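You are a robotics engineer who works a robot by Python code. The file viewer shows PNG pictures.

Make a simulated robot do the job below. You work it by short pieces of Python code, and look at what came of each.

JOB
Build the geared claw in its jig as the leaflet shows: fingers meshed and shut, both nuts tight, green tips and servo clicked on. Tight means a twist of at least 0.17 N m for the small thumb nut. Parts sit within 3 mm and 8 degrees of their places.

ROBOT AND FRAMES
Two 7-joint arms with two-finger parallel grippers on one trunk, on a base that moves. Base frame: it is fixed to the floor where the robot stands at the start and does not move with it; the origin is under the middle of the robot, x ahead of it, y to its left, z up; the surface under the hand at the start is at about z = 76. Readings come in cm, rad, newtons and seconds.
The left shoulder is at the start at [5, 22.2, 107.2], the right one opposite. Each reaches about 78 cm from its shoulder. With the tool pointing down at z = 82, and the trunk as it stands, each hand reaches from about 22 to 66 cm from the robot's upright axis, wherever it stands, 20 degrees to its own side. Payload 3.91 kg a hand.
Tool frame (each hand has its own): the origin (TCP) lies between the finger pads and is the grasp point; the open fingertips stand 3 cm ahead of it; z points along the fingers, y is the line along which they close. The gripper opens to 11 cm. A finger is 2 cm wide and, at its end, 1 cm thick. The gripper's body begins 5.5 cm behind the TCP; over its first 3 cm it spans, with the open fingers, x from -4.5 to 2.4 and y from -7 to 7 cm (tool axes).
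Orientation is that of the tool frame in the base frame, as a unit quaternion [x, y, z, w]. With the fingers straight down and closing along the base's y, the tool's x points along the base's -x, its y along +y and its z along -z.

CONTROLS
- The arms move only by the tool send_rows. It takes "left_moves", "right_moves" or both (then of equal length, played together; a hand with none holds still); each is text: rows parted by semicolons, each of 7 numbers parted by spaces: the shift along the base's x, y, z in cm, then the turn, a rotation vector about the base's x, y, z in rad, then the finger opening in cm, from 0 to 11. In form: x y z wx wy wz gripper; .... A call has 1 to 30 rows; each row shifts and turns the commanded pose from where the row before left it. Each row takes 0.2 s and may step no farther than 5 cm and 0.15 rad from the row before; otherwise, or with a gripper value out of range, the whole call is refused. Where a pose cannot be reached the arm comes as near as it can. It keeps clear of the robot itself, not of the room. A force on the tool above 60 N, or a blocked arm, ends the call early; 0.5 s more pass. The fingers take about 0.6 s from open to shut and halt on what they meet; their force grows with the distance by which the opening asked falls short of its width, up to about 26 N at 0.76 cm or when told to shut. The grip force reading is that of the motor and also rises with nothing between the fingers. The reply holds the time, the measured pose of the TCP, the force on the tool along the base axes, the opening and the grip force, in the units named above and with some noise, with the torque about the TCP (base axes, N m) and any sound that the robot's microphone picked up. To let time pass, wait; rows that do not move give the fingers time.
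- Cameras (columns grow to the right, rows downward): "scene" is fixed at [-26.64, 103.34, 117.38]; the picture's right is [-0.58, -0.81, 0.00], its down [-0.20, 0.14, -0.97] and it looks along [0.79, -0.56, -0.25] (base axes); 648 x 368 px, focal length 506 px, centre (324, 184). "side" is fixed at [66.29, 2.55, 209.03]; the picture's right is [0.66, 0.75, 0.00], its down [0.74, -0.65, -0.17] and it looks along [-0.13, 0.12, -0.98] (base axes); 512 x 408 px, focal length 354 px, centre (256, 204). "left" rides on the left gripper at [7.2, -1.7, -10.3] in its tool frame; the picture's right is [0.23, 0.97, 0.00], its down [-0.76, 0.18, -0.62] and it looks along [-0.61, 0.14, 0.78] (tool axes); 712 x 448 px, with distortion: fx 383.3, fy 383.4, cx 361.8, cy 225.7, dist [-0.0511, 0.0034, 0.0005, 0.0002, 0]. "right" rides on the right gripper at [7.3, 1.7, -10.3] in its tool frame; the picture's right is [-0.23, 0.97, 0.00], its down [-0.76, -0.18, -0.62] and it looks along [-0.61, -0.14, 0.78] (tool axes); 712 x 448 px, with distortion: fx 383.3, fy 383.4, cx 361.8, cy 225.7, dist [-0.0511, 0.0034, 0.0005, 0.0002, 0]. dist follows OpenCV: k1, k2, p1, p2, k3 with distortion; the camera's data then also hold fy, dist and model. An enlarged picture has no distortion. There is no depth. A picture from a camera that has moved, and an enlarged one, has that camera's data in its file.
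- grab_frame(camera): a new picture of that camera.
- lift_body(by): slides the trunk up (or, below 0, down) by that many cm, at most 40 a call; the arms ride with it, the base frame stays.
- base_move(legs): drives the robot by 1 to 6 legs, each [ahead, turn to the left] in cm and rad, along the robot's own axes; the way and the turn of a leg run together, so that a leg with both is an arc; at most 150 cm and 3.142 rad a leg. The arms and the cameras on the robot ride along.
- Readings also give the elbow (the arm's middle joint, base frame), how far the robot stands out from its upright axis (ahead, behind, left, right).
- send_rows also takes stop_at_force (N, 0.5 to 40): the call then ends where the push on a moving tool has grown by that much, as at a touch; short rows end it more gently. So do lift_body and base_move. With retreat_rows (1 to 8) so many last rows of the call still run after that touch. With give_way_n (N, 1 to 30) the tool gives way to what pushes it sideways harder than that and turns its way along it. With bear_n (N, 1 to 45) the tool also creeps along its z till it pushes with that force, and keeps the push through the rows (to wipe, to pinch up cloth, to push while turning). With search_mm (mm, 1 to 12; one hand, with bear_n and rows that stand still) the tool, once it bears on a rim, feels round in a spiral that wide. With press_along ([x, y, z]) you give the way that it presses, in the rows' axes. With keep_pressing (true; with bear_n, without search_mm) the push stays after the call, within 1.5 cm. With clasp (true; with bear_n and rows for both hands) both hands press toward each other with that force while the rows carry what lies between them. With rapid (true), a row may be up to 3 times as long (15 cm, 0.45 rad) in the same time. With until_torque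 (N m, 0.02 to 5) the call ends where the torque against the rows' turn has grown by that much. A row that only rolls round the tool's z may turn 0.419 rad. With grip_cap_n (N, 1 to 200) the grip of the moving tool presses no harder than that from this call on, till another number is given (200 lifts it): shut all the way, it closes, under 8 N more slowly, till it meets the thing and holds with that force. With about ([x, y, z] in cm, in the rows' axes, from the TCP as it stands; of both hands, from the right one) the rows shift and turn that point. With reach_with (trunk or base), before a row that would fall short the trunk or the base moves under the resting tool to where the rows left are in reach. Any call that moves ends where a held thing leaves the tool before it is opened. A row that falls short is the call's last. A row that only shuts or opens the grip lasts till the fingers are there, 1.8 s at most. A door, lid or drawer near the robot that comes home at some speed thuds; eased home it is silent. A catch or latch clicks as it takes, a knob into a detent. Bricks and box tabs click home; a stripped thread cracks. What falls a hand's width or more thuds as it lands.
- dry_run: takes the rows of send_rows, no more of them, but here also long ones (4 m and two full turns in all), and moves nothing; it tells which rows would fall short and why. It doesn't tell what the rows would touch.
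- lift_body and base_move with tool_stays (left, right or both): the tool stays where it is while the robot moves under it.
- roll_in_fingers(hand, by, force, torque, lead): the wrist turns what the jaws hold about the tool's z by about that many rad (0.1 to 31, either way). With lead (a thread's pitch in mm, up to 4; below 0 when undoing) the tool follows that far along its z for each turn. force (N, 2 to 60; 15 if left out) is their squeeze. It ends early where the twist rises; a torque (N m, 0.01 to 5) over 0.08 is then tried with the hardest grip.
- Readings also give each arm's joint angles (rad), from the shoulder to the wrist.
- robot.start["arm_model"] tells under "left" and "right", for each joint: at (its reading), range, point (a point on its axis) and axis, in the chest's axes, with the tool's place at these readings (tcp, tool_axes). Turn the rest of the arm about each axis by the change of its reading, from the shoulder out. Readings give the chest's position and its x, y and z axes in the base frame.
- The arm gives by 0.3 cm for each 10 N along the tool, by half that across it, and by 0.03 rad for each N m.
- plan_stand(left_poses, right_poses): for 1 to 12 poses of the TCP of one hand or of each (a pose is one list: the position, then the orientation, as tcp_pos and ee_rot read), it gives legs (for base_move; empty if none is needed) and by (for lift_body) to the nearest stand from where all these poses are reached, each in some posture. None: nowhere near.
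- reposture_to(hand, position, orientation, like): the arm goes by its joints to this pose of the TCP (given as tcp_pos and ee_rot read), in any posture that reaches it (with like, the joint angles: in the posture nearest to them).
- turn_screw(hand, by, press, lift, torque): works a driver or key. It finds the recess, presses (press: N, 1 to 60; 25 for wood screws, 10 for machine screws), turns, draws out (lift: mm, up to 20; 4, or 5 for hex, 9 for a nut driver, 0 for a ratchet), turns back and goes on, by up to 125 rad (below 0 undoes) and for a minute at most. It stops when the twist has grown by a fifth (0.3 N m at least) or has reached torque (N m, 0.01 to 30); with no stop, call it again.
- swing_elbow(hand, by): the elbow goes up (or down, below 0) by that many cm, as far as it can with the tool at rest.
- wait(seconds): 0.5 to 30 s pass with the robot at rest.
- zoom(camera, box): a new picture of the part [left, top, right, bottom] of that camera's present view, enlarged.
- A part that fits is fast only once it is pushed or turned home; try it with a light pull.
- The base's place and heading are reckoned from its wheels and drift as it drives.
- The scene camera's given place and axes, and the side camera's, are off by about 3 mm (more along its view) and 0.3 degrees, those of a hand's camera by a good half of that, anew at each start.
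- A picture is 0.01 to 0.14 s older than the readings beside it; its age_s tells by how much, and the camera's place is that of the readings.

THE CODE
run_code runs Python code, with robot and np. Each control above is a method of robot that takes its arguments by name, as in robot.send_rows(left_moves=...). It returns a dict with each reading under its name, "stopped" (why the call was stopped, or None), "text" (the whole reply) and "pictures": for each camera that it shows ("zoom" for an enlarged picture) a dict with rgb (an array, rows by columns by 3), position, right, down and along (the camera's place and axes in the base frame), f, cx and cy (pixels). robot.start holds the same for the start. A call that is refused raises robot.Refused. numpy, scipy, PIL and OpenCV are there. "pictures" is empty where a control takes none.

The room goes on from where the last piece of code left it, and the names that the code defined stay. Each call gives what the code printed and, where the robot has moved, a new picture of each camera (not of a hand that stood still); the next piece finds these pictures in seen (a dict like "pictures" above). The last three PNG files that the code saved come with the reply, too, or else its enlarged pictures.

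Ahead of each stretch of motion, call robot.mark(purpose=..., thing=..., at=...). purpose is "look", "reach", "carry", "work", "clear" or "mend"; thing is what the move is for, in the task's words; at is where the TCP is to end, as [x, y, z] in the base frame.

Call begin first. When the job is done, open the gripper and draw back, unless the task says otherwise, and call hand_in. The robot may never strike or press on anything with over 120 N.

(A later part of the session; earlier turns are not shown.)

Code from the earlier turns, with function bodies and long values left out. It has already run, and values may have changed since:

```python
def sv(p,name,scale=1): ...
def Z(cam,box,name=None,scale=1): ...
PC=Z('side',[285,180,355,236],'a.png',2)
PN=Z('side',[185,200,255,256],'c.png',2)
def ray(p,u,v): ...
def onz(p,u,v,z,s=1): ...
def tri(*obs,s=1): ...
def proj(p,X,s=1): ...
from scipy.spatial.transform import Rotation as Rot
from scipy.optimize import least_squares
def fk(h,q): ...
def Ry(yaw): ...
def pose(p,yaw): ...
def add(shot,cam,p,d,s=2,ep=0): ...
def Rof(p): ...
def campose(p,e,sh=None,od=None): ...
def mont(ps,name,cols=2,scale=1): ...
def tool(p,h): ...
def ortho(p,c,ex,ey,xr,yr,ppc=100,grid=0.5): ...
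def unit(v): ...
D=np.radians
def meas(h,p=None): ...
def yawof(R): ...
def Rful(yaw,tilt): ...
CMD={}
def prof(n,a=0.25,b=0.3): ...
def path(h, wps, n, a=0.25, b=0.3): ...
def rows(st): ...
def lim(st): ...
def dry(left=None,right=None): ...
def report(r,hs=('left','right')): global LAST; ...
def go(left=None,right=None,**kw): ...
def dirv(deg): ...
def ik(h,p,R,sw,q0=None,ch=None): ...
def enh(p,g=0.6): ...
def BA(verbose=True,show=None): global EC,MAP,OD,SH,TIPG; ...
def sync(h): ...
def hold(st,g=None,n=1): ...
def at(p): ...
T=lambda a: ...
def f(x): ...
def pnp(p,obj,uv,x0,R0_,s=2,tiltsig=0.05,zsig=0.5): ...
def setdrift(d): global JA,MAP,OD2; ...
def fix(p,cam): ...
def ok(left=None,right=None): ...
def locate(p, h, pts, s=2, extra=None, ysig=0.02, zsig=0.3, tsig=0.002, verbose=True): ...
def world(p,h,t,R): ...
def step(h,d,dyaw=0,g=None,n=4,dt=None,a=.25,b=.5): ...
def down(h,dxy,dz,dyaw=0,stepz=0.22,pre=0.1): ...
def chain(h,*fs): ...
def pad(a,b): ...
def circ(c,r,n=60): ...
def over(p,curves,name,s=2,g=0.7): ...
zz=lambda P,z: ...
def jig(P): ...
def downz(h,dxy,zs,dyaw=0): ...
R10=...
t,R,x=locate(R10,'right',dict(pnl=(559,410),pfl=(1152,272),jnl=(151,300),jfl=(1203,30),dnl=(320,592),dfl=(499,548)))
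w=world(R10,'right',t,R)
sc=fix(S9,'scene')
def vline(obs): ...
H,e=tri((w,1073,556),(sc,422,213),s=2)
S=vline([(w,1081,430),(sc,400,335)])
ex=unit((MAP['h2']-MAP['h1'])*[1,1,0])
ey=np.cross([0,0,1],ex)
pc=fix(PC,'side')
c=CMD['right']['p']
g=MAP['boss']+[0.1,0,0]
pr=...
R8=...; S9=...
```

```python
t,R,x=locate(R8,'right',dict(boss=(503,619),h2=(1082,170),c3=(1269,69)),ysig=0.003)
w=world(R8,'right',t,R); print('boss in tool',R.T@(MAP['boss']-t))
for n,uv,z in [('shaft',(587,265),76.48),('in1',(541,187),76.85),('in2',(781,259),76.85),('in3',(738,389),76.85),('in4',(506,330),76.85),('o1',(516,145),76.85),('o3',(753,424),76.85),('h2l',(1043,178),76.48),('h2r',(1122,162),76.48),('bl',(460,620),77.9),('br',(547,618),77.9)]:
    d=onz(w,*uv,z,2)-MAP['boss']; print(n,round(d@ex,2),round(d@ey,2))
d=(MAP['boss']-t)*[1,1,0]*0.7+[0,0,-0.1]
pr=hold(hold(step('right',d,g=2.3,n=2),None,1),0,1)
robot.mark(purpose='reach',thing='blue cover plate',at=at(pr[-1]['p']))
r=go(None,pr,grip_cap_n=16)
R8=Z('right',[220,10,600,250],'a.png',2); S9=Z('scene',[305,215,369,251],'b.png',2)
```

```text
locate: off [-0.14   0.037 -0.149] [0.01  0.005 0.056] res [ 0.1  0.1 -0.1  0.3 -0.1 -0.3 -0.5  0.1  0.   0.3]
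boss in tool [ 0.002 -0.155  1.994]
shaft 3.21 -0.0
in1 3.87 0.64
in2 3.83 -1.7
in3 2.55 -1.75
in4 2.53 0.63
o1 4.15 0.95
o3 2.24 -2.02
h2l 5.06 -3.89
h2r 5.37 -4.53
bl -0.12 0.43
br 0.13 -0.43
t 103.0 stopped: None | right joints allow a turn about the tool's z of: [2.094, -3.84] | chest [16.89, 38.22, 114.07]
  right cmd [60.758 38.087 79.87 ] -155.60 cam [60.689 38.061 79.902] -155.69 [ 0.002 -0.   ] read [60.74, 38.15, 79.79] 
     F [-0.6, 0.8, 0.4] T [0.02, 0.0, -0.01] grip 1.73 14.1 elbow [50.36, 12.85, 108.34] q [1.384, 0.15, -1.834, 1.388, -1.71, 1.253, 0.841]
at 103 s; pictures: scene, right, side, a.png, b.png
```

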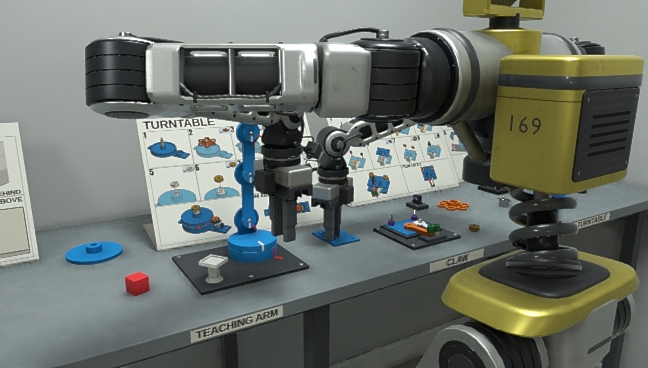

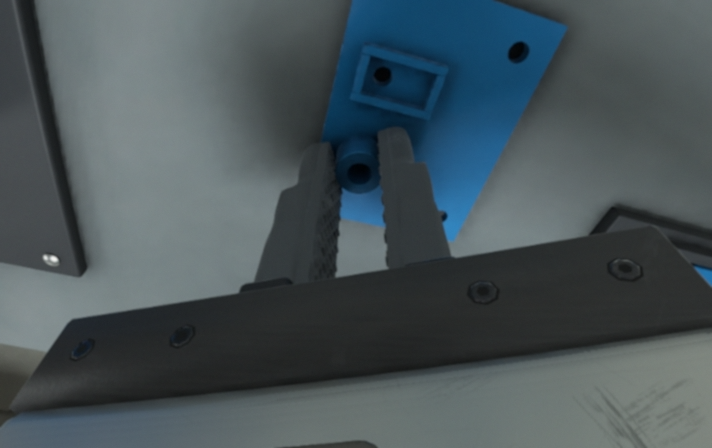

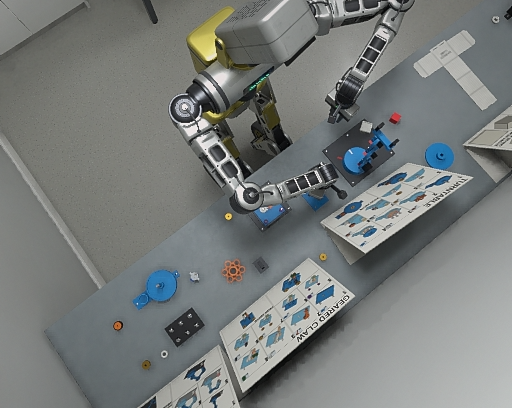

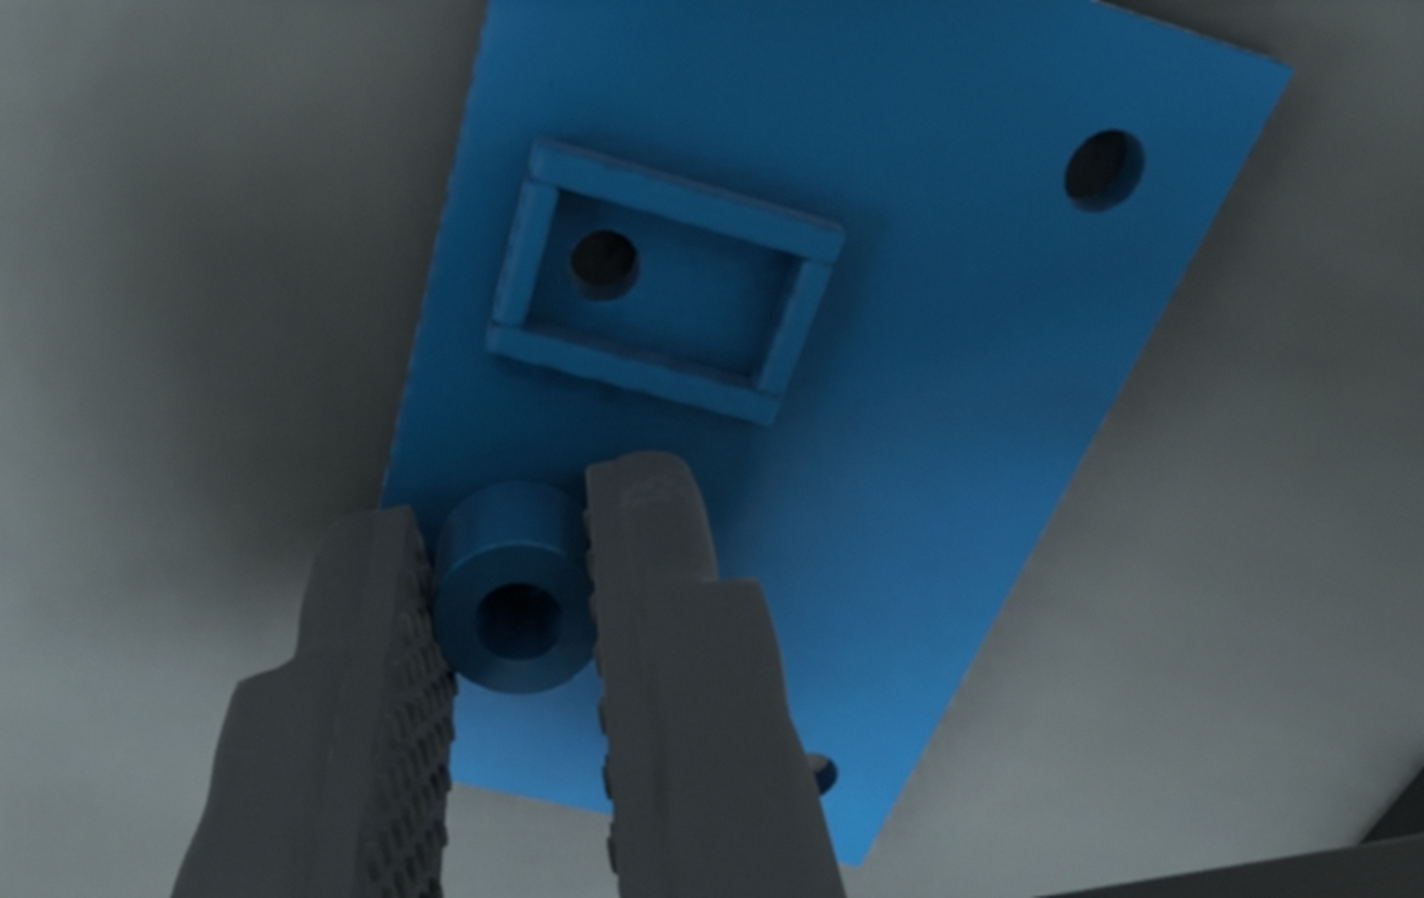

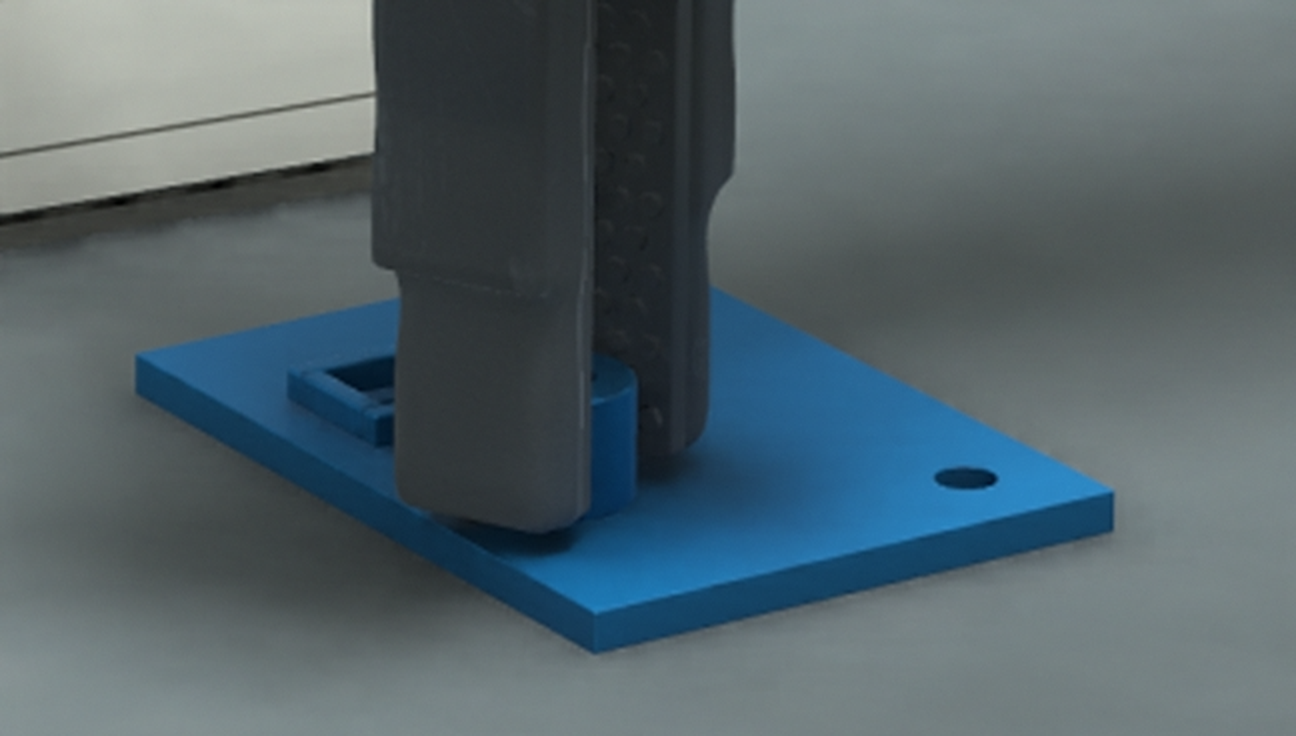

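```python
t,R,x=locate(R8,'right',dict(boss=(520,622),h2=(1104,170),c3=(1293,68),c2=(861,866)),ysig=0.02)
ex3=unit((MAP['h2']-MAP['h1'])*[1,1,0]); RC=np.stack([ex3,np.cross([0,0,1],ex3),[0,0,1]],1)
CV_t=R.T@(zz(MAP['boss'],76.48)-t); CV_R=R.T@RC; print(CV_t)
ja=np.arctan2(*(MAP['stL']-MAP['stR'])[[1,0]]); yw=yawof(R)+ja-np.arctan2(ex3[1],ex3[0]); print(np.degrees(yw))
c=CMD['right']['p']; b=MAP['pinL']+[0.05,0.05,0]-Ry(yw)@CV_t; b[2]=84.7
pr=hold(path('right',[(c+[-0.1,-0.2,3],CMD['right']['yaw'],None),([57.5,29,86.6],None,None),(b+[0.7,1.8,1.2],yw,None),(b,None,None)],20,.25,.4),None,2)
if ok(None,pr):
    robot.mark(purpose='carry',thing='blue cover plate',at=at(b))
    r=go(None,pr)
    R10=Z('right',[140,0,600,290],'a.png',2); S9=Z('scene',[376,198,448,239],'b.png',2)
```

```text
locate: off [-0.006 -0.07  -0.153] [ 0.001 -0.121  0.028] res [-1.3  0.6  0.2  0.6  0.5  0.2  0.6 -1.9 -0.5  0.  -1.1  0. ]
[-0.     0.003  3.269]
-66.21941440973237
t 107.5 stopped: None | right joints allow a turn about the tool's z of: [3.84, -2.094] | chest [16.89, 38.22, 114.08]
  right cmd [53.113 17.886 84.7  ] -66.22 cam [53.099 17.846 84.61 ] -66.55 [0.005 0.002] read [53.01, 18.01, 84.66] 
     F [0.0, 0.1, -0.9] T [0.01, 0.0, 0.0] grip 1.73 14.2 elbow [40.97, -6.46, 113.36] q [1.583, 0.89, -1.967, 2.072, -1.761, 1.227, -0.785]
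at 108 s; pictures: scene, right, side, a.png, b.png
```

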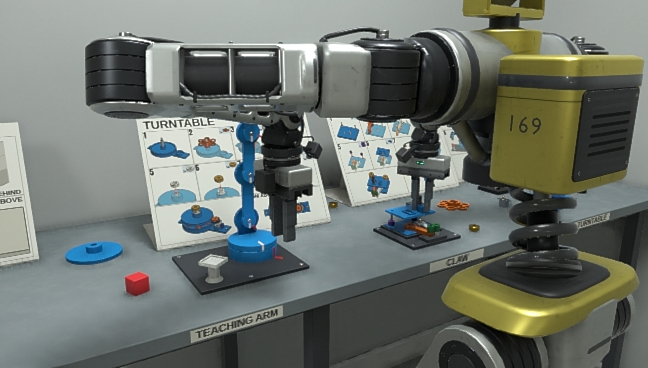

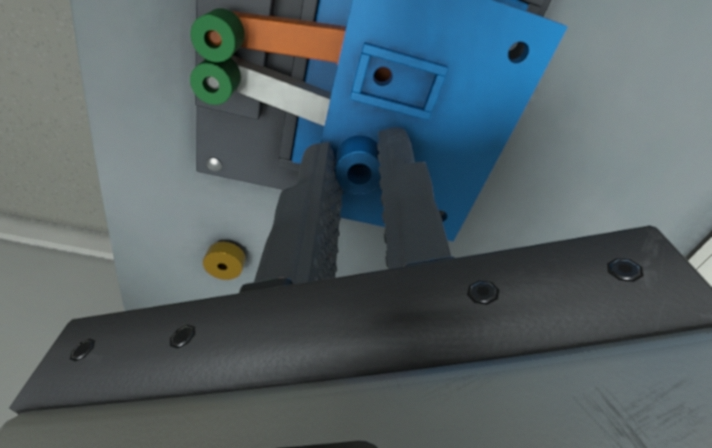

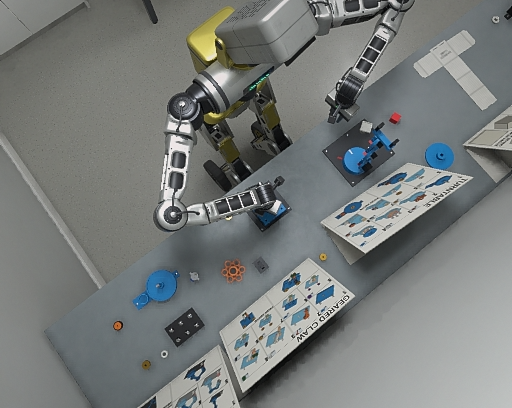

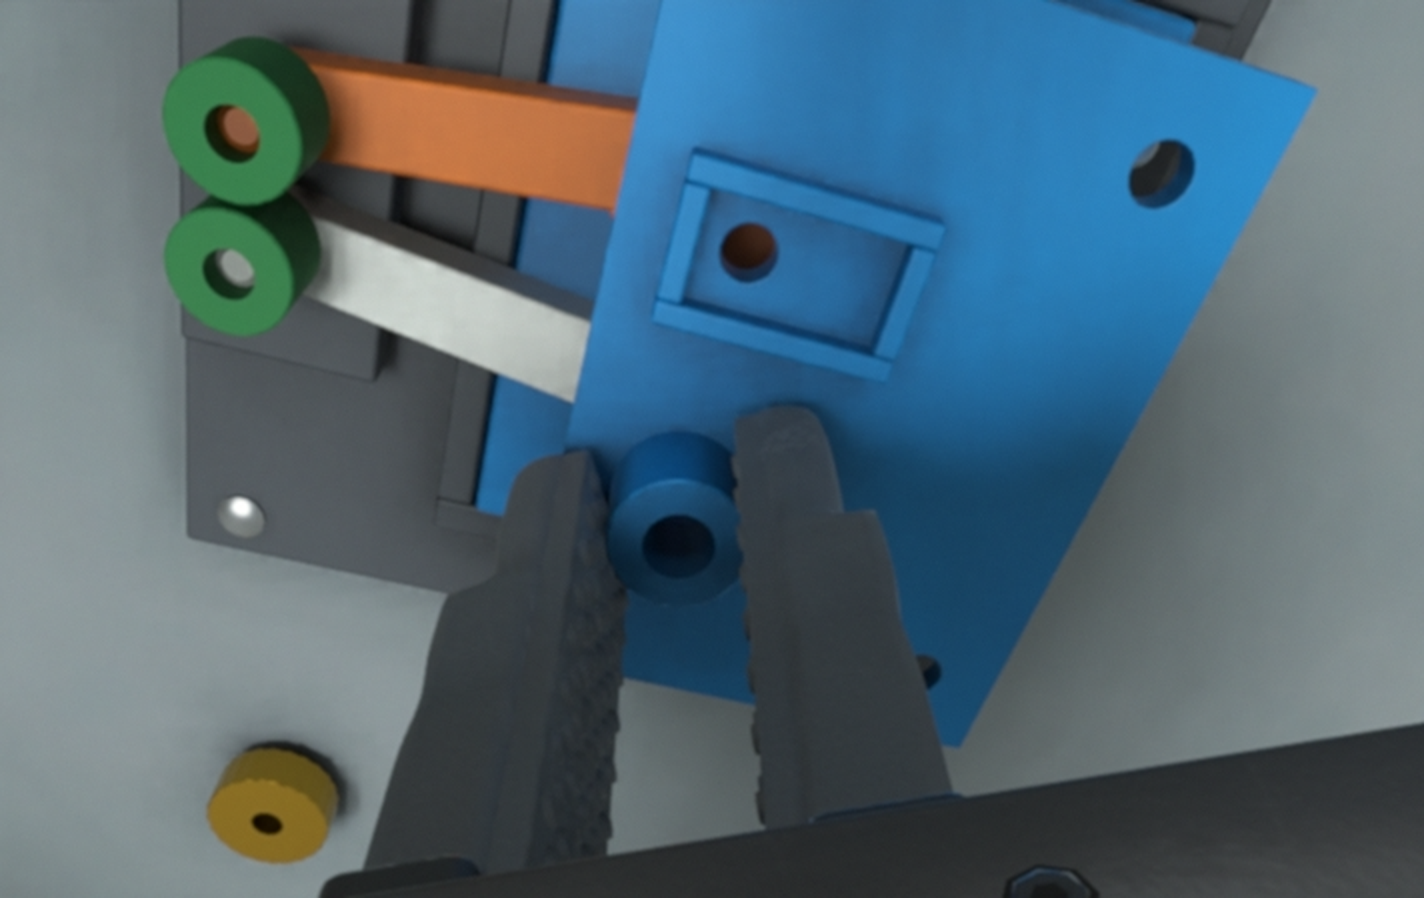

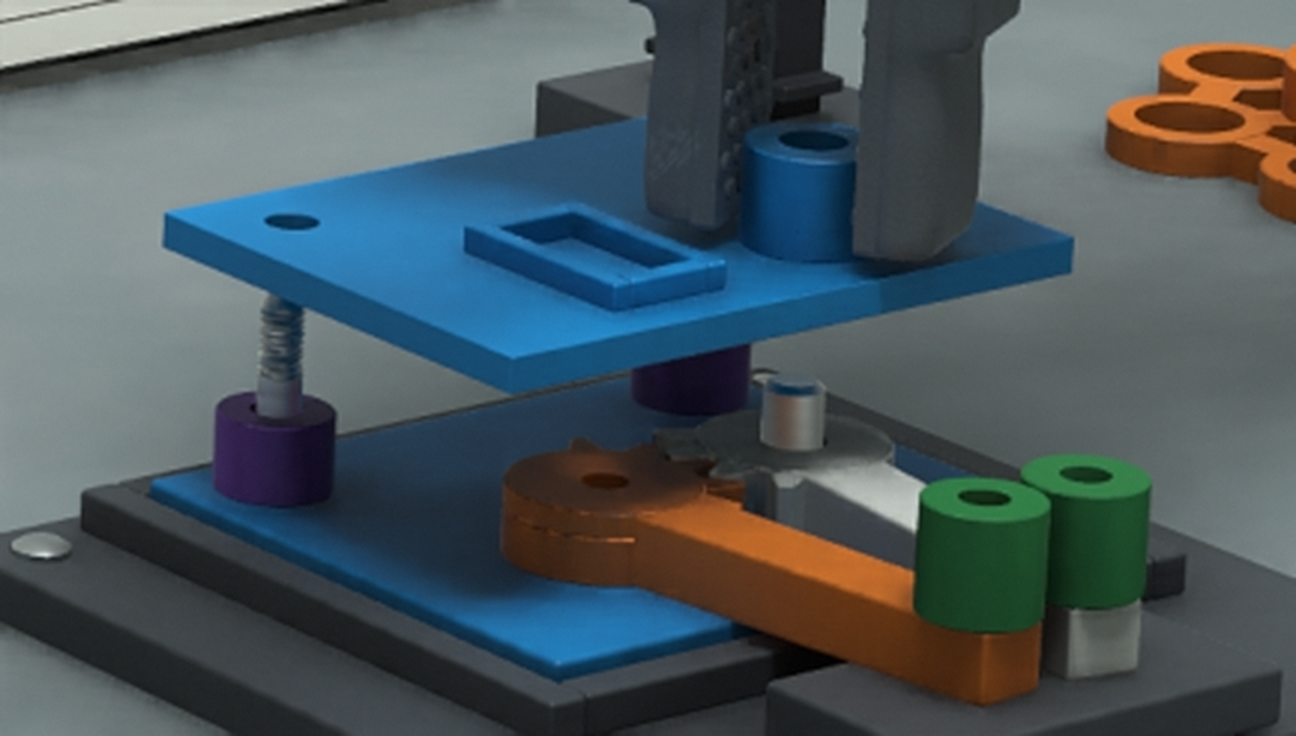

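```python
t,R,x=locate(R10,'right',dict(jnr=(188,538),dfr=(375,380),dnr=(182,336),pnr=(475,509),pfl=(1197,22),nut1=(267,823)))
w=world(R10,'right',t,R); sc=fix(S9,'scene')
CO=dict(boss=[0,0,1.41],h1=[-2,-4.2,0],h2=[5.2,-4.2,0],sh=[3.2,0,0],c1=[-3.2,1.6,0],c2=[-3.2,-5.4,0],c3=[6.4,-5.4,0],c4=[6.4,1.6,0])
def fitcover(obs):
    def P(x,ns): return np.array([CO[n] for n in ns])@(Rot.from_rotvec([x[4],x[5],0]).as_matrix()@Rot.from_rotvec([0,0,x[3]]).as_matrix()).T+x[:3]
    f=lambda x: np.concatenate([(proj(p,P(x,d),2)-np.array(list(d.values()))).ravel() for p,d in obs])
    s=least_squares(f,[53,18,81,1.5,0,0]); print(s.x[:3],np.degrees(s.x[3:]),'jig',np.degrees(ja),s.fun.round(1))
    return dict(zip(CO,P(s.x,CO)))
C=fitcover([(w,dict(boss=(678,546),h2=(1162,174),sh=(749,252),c3=(1316,90),c2=(960,748))),(sc,dict(boss=(812,140),h2=(292,222),c3=(164,213),c4=(513,358),c1=(1073,238)))])
for a,b in(('h1','stR'),('h2','stL'),('boss','pinL')): print(a,C[a],MAP[b]-C[a])
print(proj(sc,[MAP['stL'],MAP['pinL']],2),'obs 283, 795')
print('nut1',onz(w,267,823,77.42,2),MAP['nut1'])
```

```text
locate: off [-0.079 -0.114 -0.187] [-0.187  0.029  0.081] res [ 0.5 -0.3 -0.9 -1.6  0.4 -0.4  0.6 -0.5 -0.5  0.6  0.2  2.8 -0.6 -1.6  0.3  0.1]
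[53.021 17.781 81.265] [85.466 -0.065  0.232] jig 85.87004147925713 [ 0.1  2.5  2.5 -0.9 -0.1  0.1  7.4 -2.5 -1.   1.5  3.1  1.7  2.6  3.   1.8  3.  -0.  -0.5  4.1 -0.1]
h1 [57.049 15.456 81.251] [ 0.045  0.062 -0.947]
h2 [57.619 22.633 81.241] [-0.004  0.08  -0.934]
boss [53.026 17.783 82.675] [ 0.04   0.054 -3.289]
[[287.7   293.748]
 [796.844 381.334]] obs 283, 795
nut1 [46.236  6.54  77.42 ] [46.23   6.432 77.402]
at 108 s; pictures: none, as the robot has not moved
```

```python
pr=downz('right',[0.05,0.07],[0.08,0.25,0.42,0.6,0.8,1.05,1.3,1.5,1.7,1.88,2.02,2.1],0.3)
robot.mark(purpose='carry',thing='blue cover plate',at=at(pr[-1]['p']))
r=go(None,pr,stop_at_force=4)
R10=Z('right',[140,0,600,290],'a.png',2); S9=Z('scene',[376,198,448,239],'b.png',2)
```

```text
t 110.2 stopped: None | right joints allow a turn about the tool's z of: [3.84, -2.269] | chest [16.9, 38.22, 114.07]
  right cmd [53.163 17.956 82.6  ] -65.92 cam [53.112 18.114 82.496] -66.05 [0.005 0.003] read [53.0, 18.16, 82.48] 
     F [-0.1, 0.0, -0.5] T [-0.02, 0.01, -0.01] grip 1.73 14.6 elbow [41.55, -5.97, 112.59] q [1.534, 0.867, -1.981, 2.042, -1.806, 1.192, -0.784]
at 110 s; pictures: scene, right, side, a.png, b.png
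```

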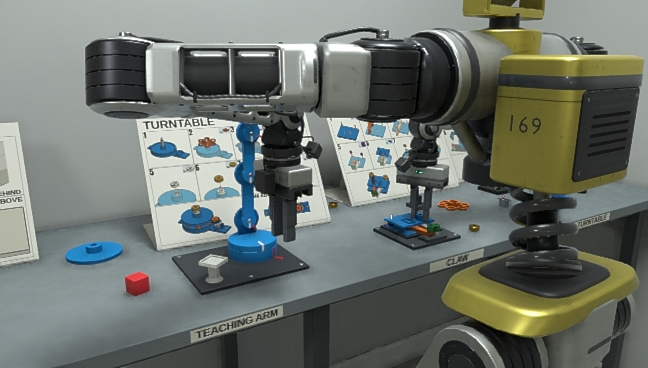

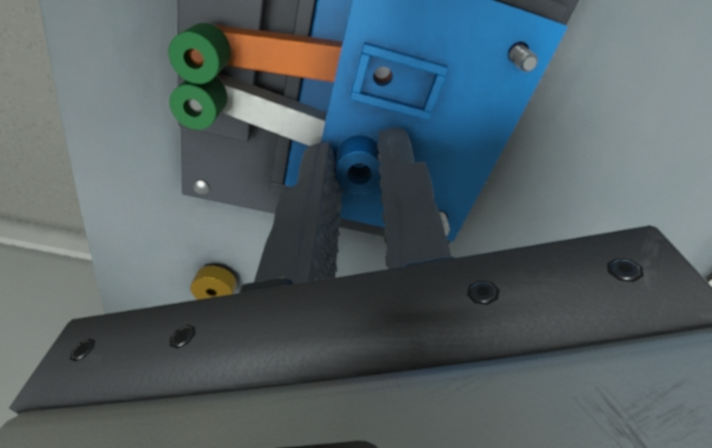

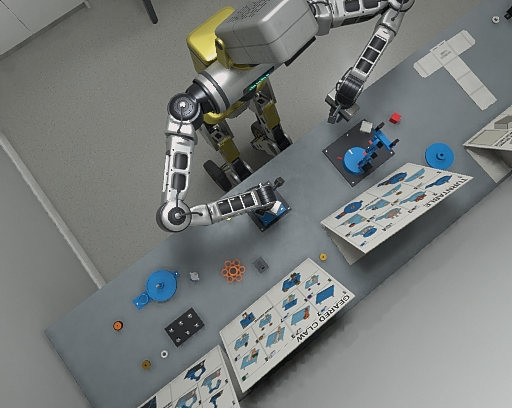

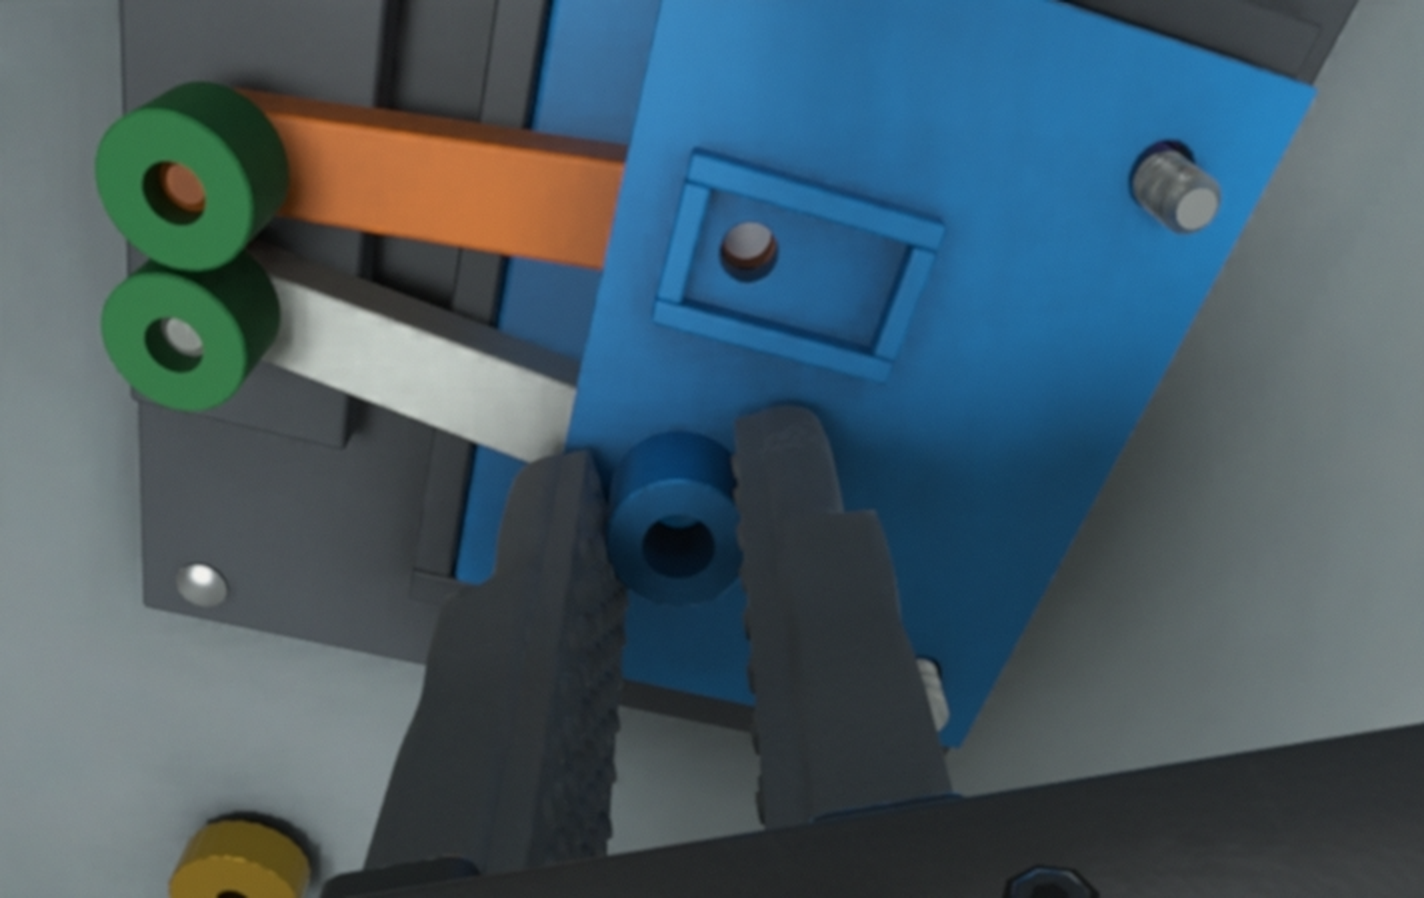

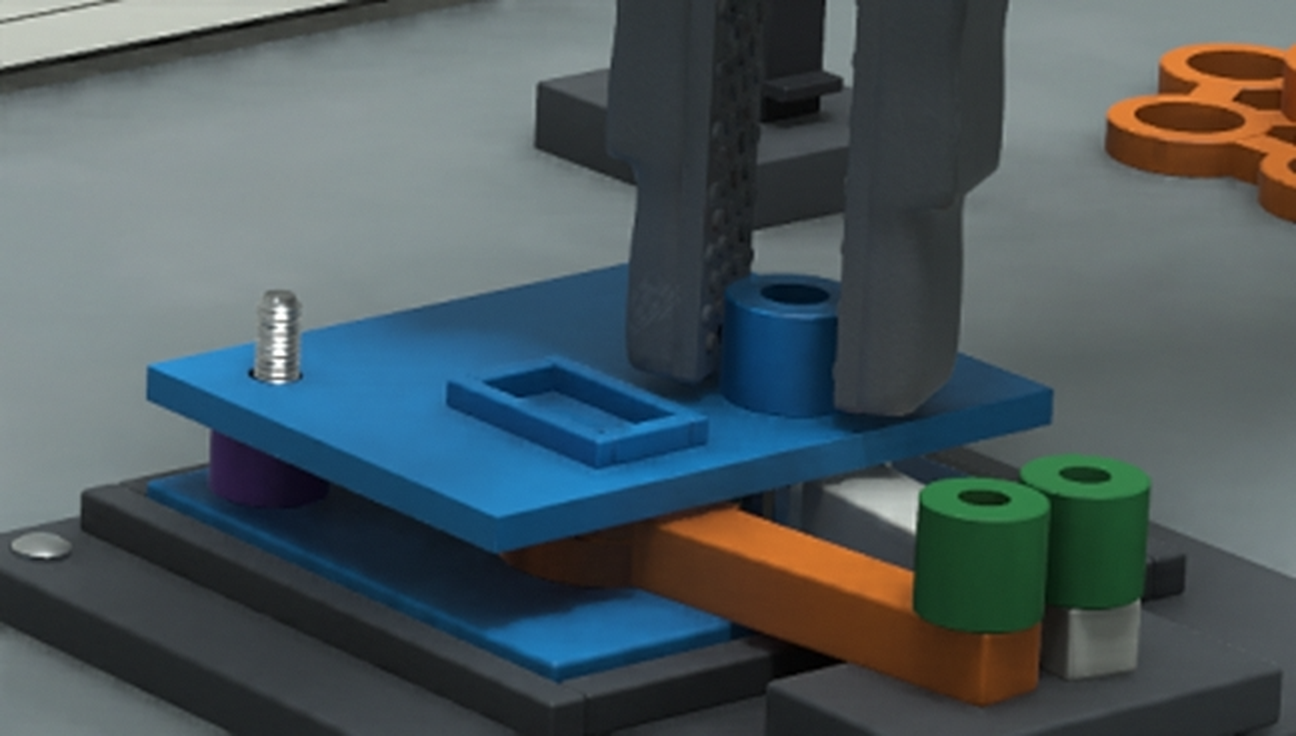

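```python
robot.mark(purpose='clear',thing='blue cover plate',at=at(CMD['right']['p']+[0,0,3]))
r=go(None,hold([CMD['right']],2.8,1))
c=CMD['right']['p']; g=MAP['nut1']+[0.08,0.05,0]; g[2]=79.68
pr=hold(path('right',[(c+[0,0,2.3],CMD['right']['yaw'],2.8),([49,11,85.2],None,3.7),(g+[0.05,0.15,2.5],D(-90),None),(g,None,None)],15,.25,.5),None,1)
if ok(None,pr):
    robot.mark(purpose='reach',thing='thumb nut',at=at(g))
    r=go(None,pr)
    R8=Z('right',[250,100,450,226],'a.png',2); S9=Z('scene',[385,205,425,228],'b.png',2); P9=Z('side',[238,183,294,228],'c.png',2)
```

```text
t 110.8 stopped: None | right joints allow a turn about the tool's z of: [3.84, -2.269] | chest [16.89, 38.22, 114.08]
  right cmd [53.163 17.956 82.6  ] -65.92 cam [53.113 18.126 82.495] -66.04 [0.005 0.003] read [53.0, 18.17, 82.48] 
     F [0.4, -0.4, -0.2] T [0.01, -0.02, 0.0] grip 2.83 0.0 elbow [41.55, -5.97, 112.59] q [1.534, 0.867, -1.981, 2.042, -1.806, 1.192, -0.784]
t 114.1 stopped: None | right joints allow a turn about the tool's z of: [3.665, -2.443] | chest [16.89, 38.3, 113.87]
  right cmd [46.31   6.482 79.68 ] -90.00 cam [46.237  6.681 79.627] -90.30 [-0.002  0.002] read [46.07, 6.68, 79.62] 
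     F [-0.2, 0.6, 0.2] T [0.03, -0.01, -0.02] grip 3.74 0.1 elbow [29.77, -12.87, 112.49] q [1.518, 1.321, -2.122, 2.183, -1.955, 1.096, -0.625]
at 114 s; pictures: scene, right, side, a.png, b.png, c.png
```

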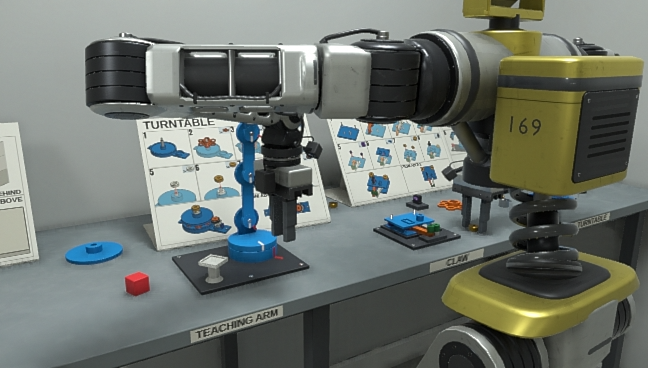

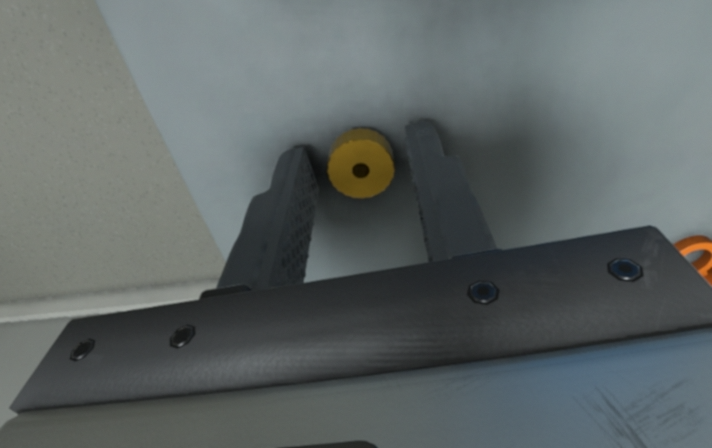

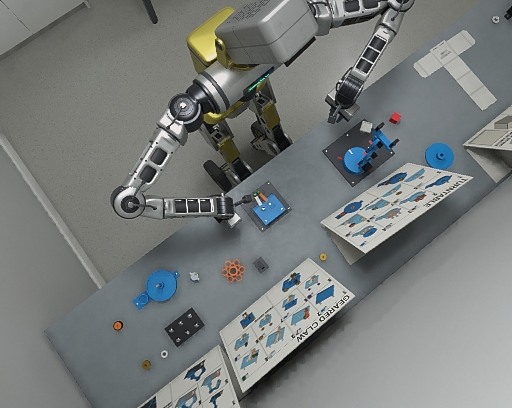

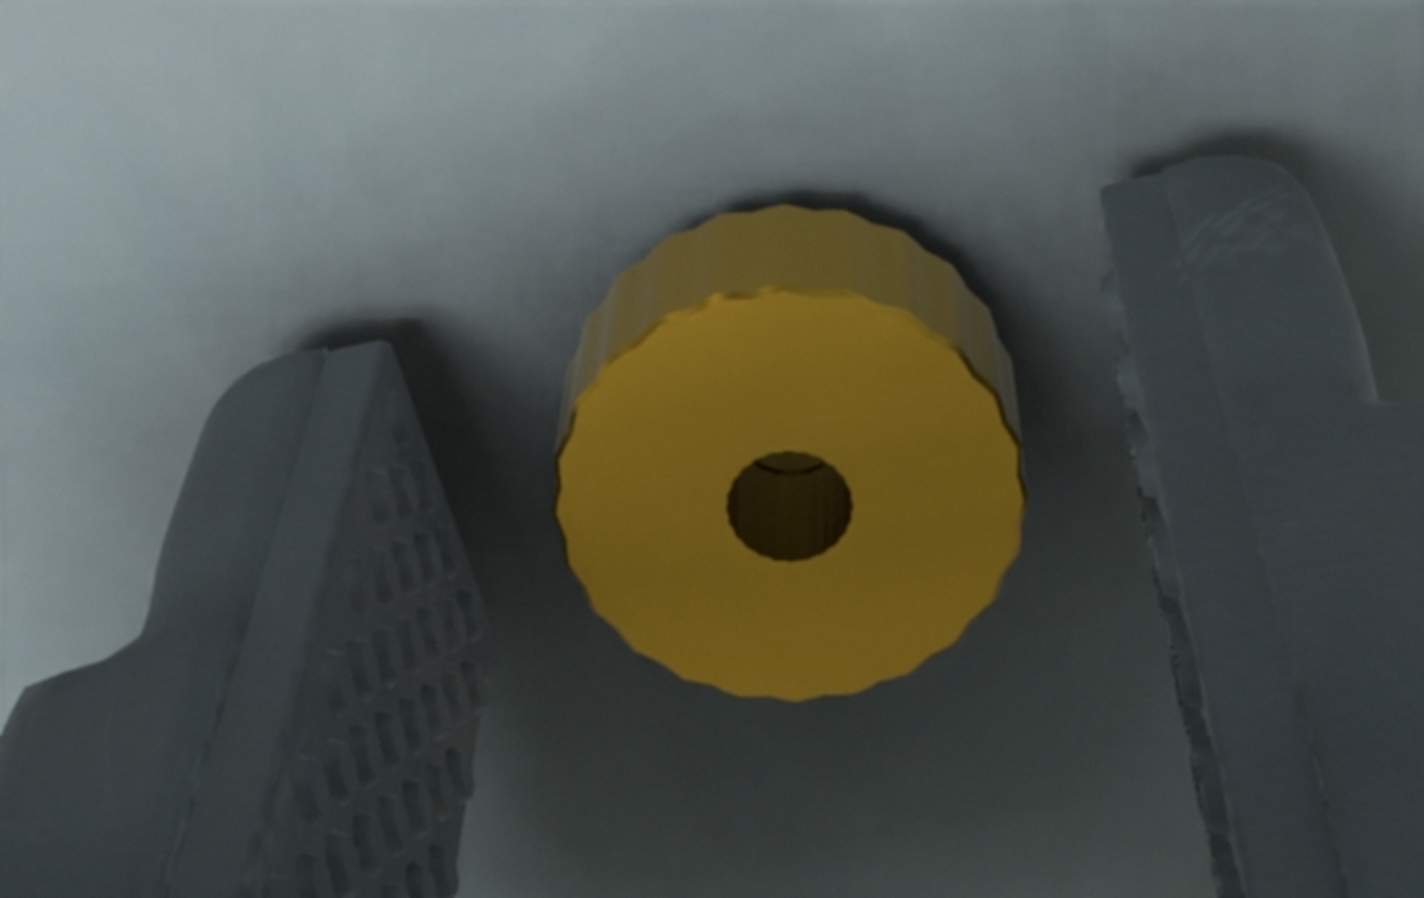

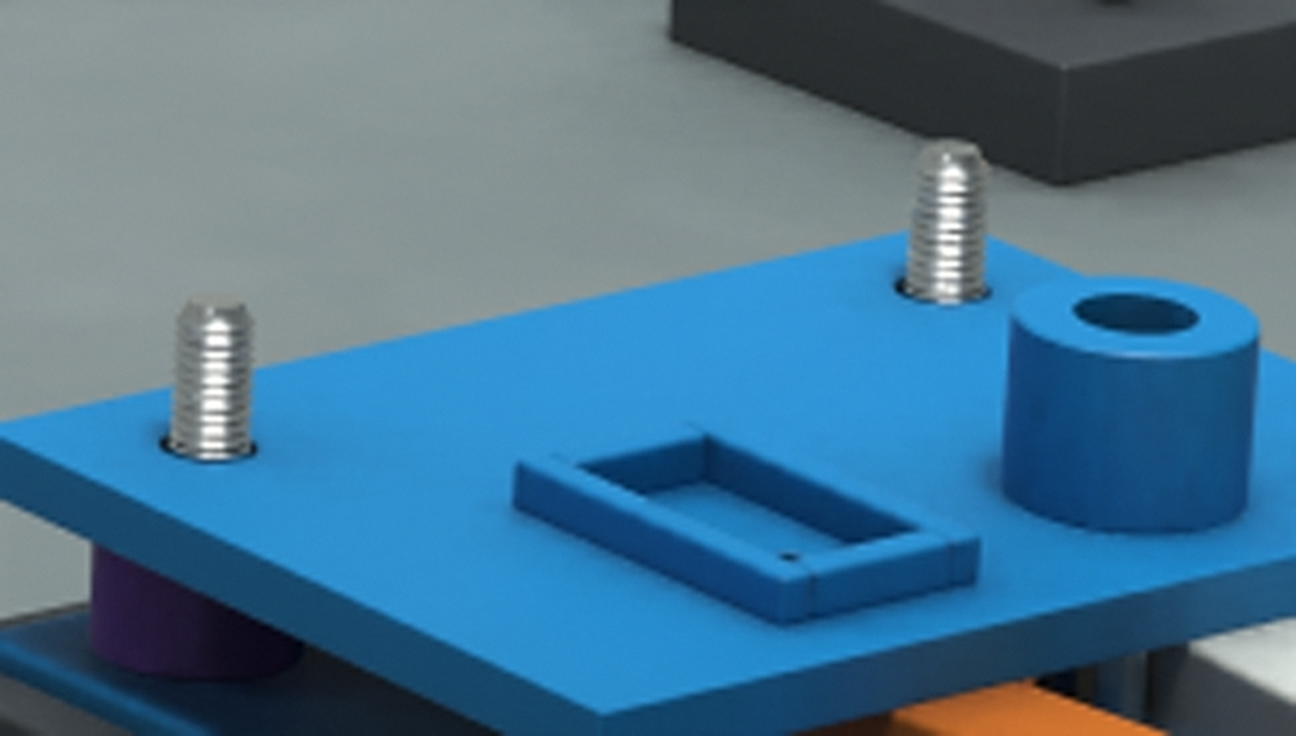

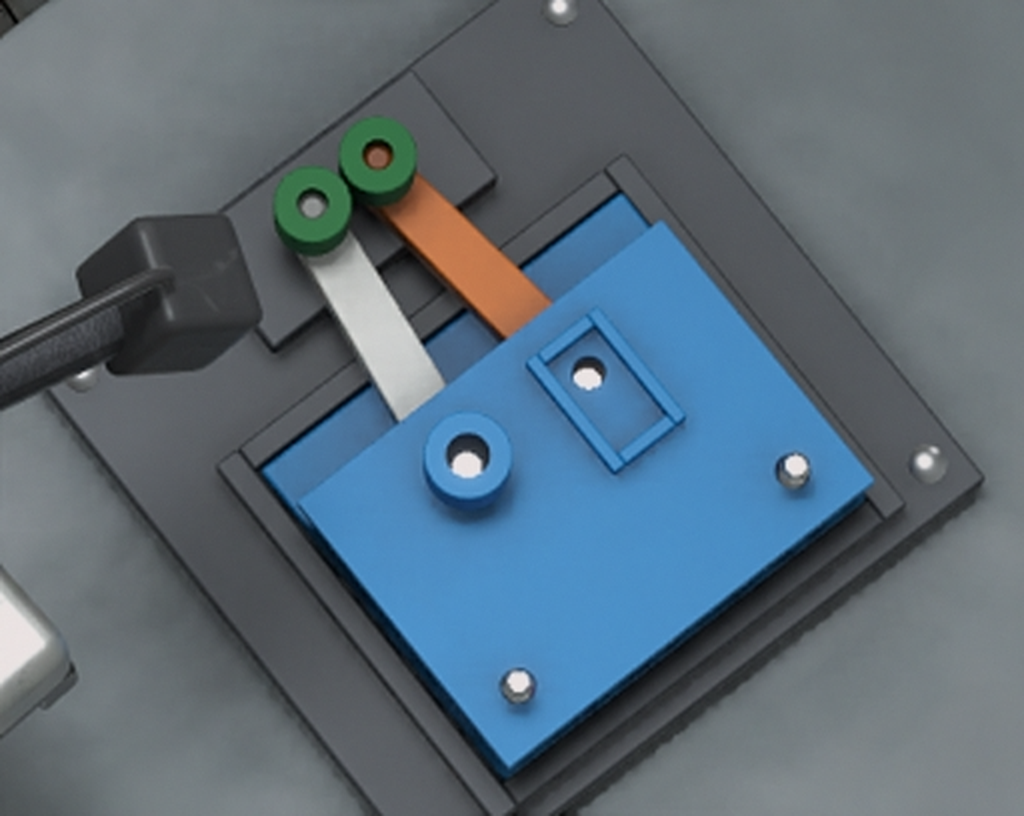

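```python
p=fix(P9,'side')
for n,uv in dict(stL=(795,467),stR=(518,684)).items():
    q=onz(p,*uv,80.305,2); print(n,q-MAP[n]); MAP[n]=q
for n,uv,z in [('kb',(468,454),80.56),('k1',(299,503),79.15),('k2',(510,768),79.15),('k3',(874,483),79.15),('k4',(662,220),79.15),('ksh',(589,373),79.15),('po1',(597,309),79.53),('po2',(684,418),79.53),('po3',(616,470),79.53),('po4',(528,362),79.53),('tO',(379,154),80.08),('tW',(313,203),80.08)]:
    MAP[n]=onz(p,*uv,z,2); print(n,jig(MAP[n]))
pt=tool(R8,'right')
for z in(2.1,2.2): print(z,onz(pt,790,506,z,2),np.linalg.norm(onz(pt,555,510,z,2)-onz(pt,1026,497,z,2)),np.linalg.norm(onz(pt,727,506,z,2)-onz(pt,853,506,z,2)))
pn=fix(PN,'side'); print('nut dia',np.linalg.norm(onz(pn,585,240,77.42,2)-onz(pn,686,240,77.42,2)))
```

```text
stL [ 0.08   0.076 -0.001]
stR [0.108 0.077 0.001]
kb [-0.1  -1.5  80.56]
k1 [-1.61  -4.694 79.15 ]
k2 [ 5.355 -4.688 79.15 ]
k3 [ 5.367  4.859 79.15 ]
k4 [-1.633  4.88  79.15 ]
ksh [-0.05   1.684 79.15 ]
po1 [-0.952  2.594 79.53 ]
po2 [ 1.933  2.578 79.53 ]
po3 [ 1.916  0.804 79.53 ]
po4 [-0.961  0.786 79.53 ]
tO [-6.199  1.006 80.08 ]
tW [-6.229 -0.7   80.08 ]
2.1 [0.005 0.07  2.1  ] 2.4808205401710155 0.6637343725928401
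2.2 [-0.052  0.057  2.2  ] 2.5007581963971712 0.6690686188762597
nut dia 2.6090297116435908
at 114 s; pictures: none, as the robot has not moved
```

```python
robot.mark(purpose='reach',thing='thumb nut',at=at(CMD['right']['p']))
r=go(None,hold([CMD['right']],0,1),grip_cap_n=14)
c=CMD['right']['p']; b=MAP['stR']+[0.05,-0.02,0]; b[2]=84.45
pr=hold(path('right',[(c+[0.2,0.1,3.2],None,None),([55.3,13.6,85.8],None,None),(b,D(-94.2),None)],13,.3,.55),None,2)
if ok(None,pr) and 2.3<r['right_grip_width']<2.7:
    robot.mark(purpose='carry',thing='thumb nut',at=at(b))
    r=go(None,pr)
    R10=Z('right',[120,0,520,250],'a.png',2); S9=Z('scene',[385,195,449,231],'b.png',2)
```

```text
t 115.3 stopped: None | right joints allow a turn about the tool's z of: [3.665, -2.443] | chest [16.89, 38.3, 113.88]
  right cmd [46.31   6.482 79.68 ] -90.00 cam [46.239  6.682 79.616] -90.30 [-0.001  0.002] read [46.08, 6.69, 79.61] 
     F [-1.1, 0.2, -0.7] T [0.03, -0.02, 0.02] grip 2.45 12.3 elbow [29.77, -12.87, 112.49] q [1.517, 1.321, -2.121, 2.183, -1.957, 1.096, -0.625]
t 118.4 stopped: None | right joints allow a turn about the tool's z of: [3.491, -2.443] | chest [16.84, 38.12, 113.89]
  right cmd [57.253 15.574 84.45 ] -94.20 cam [57.203 15.619 84.427] -94.25 [0.002 0.004] read [57.16, 15.88, 84.18] 
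     F [0.7, 0.2, 0.0] T [0.02, -0.01, -0.01] grip 2.45 11.8 elbow [41.29, -6.24, 113.36] q [1.574, 0.881, -1.941, 1.902, -1.693, 1.218, -0.475]
at 118 s; pictures: scene, right, side, a.png, b.png
```

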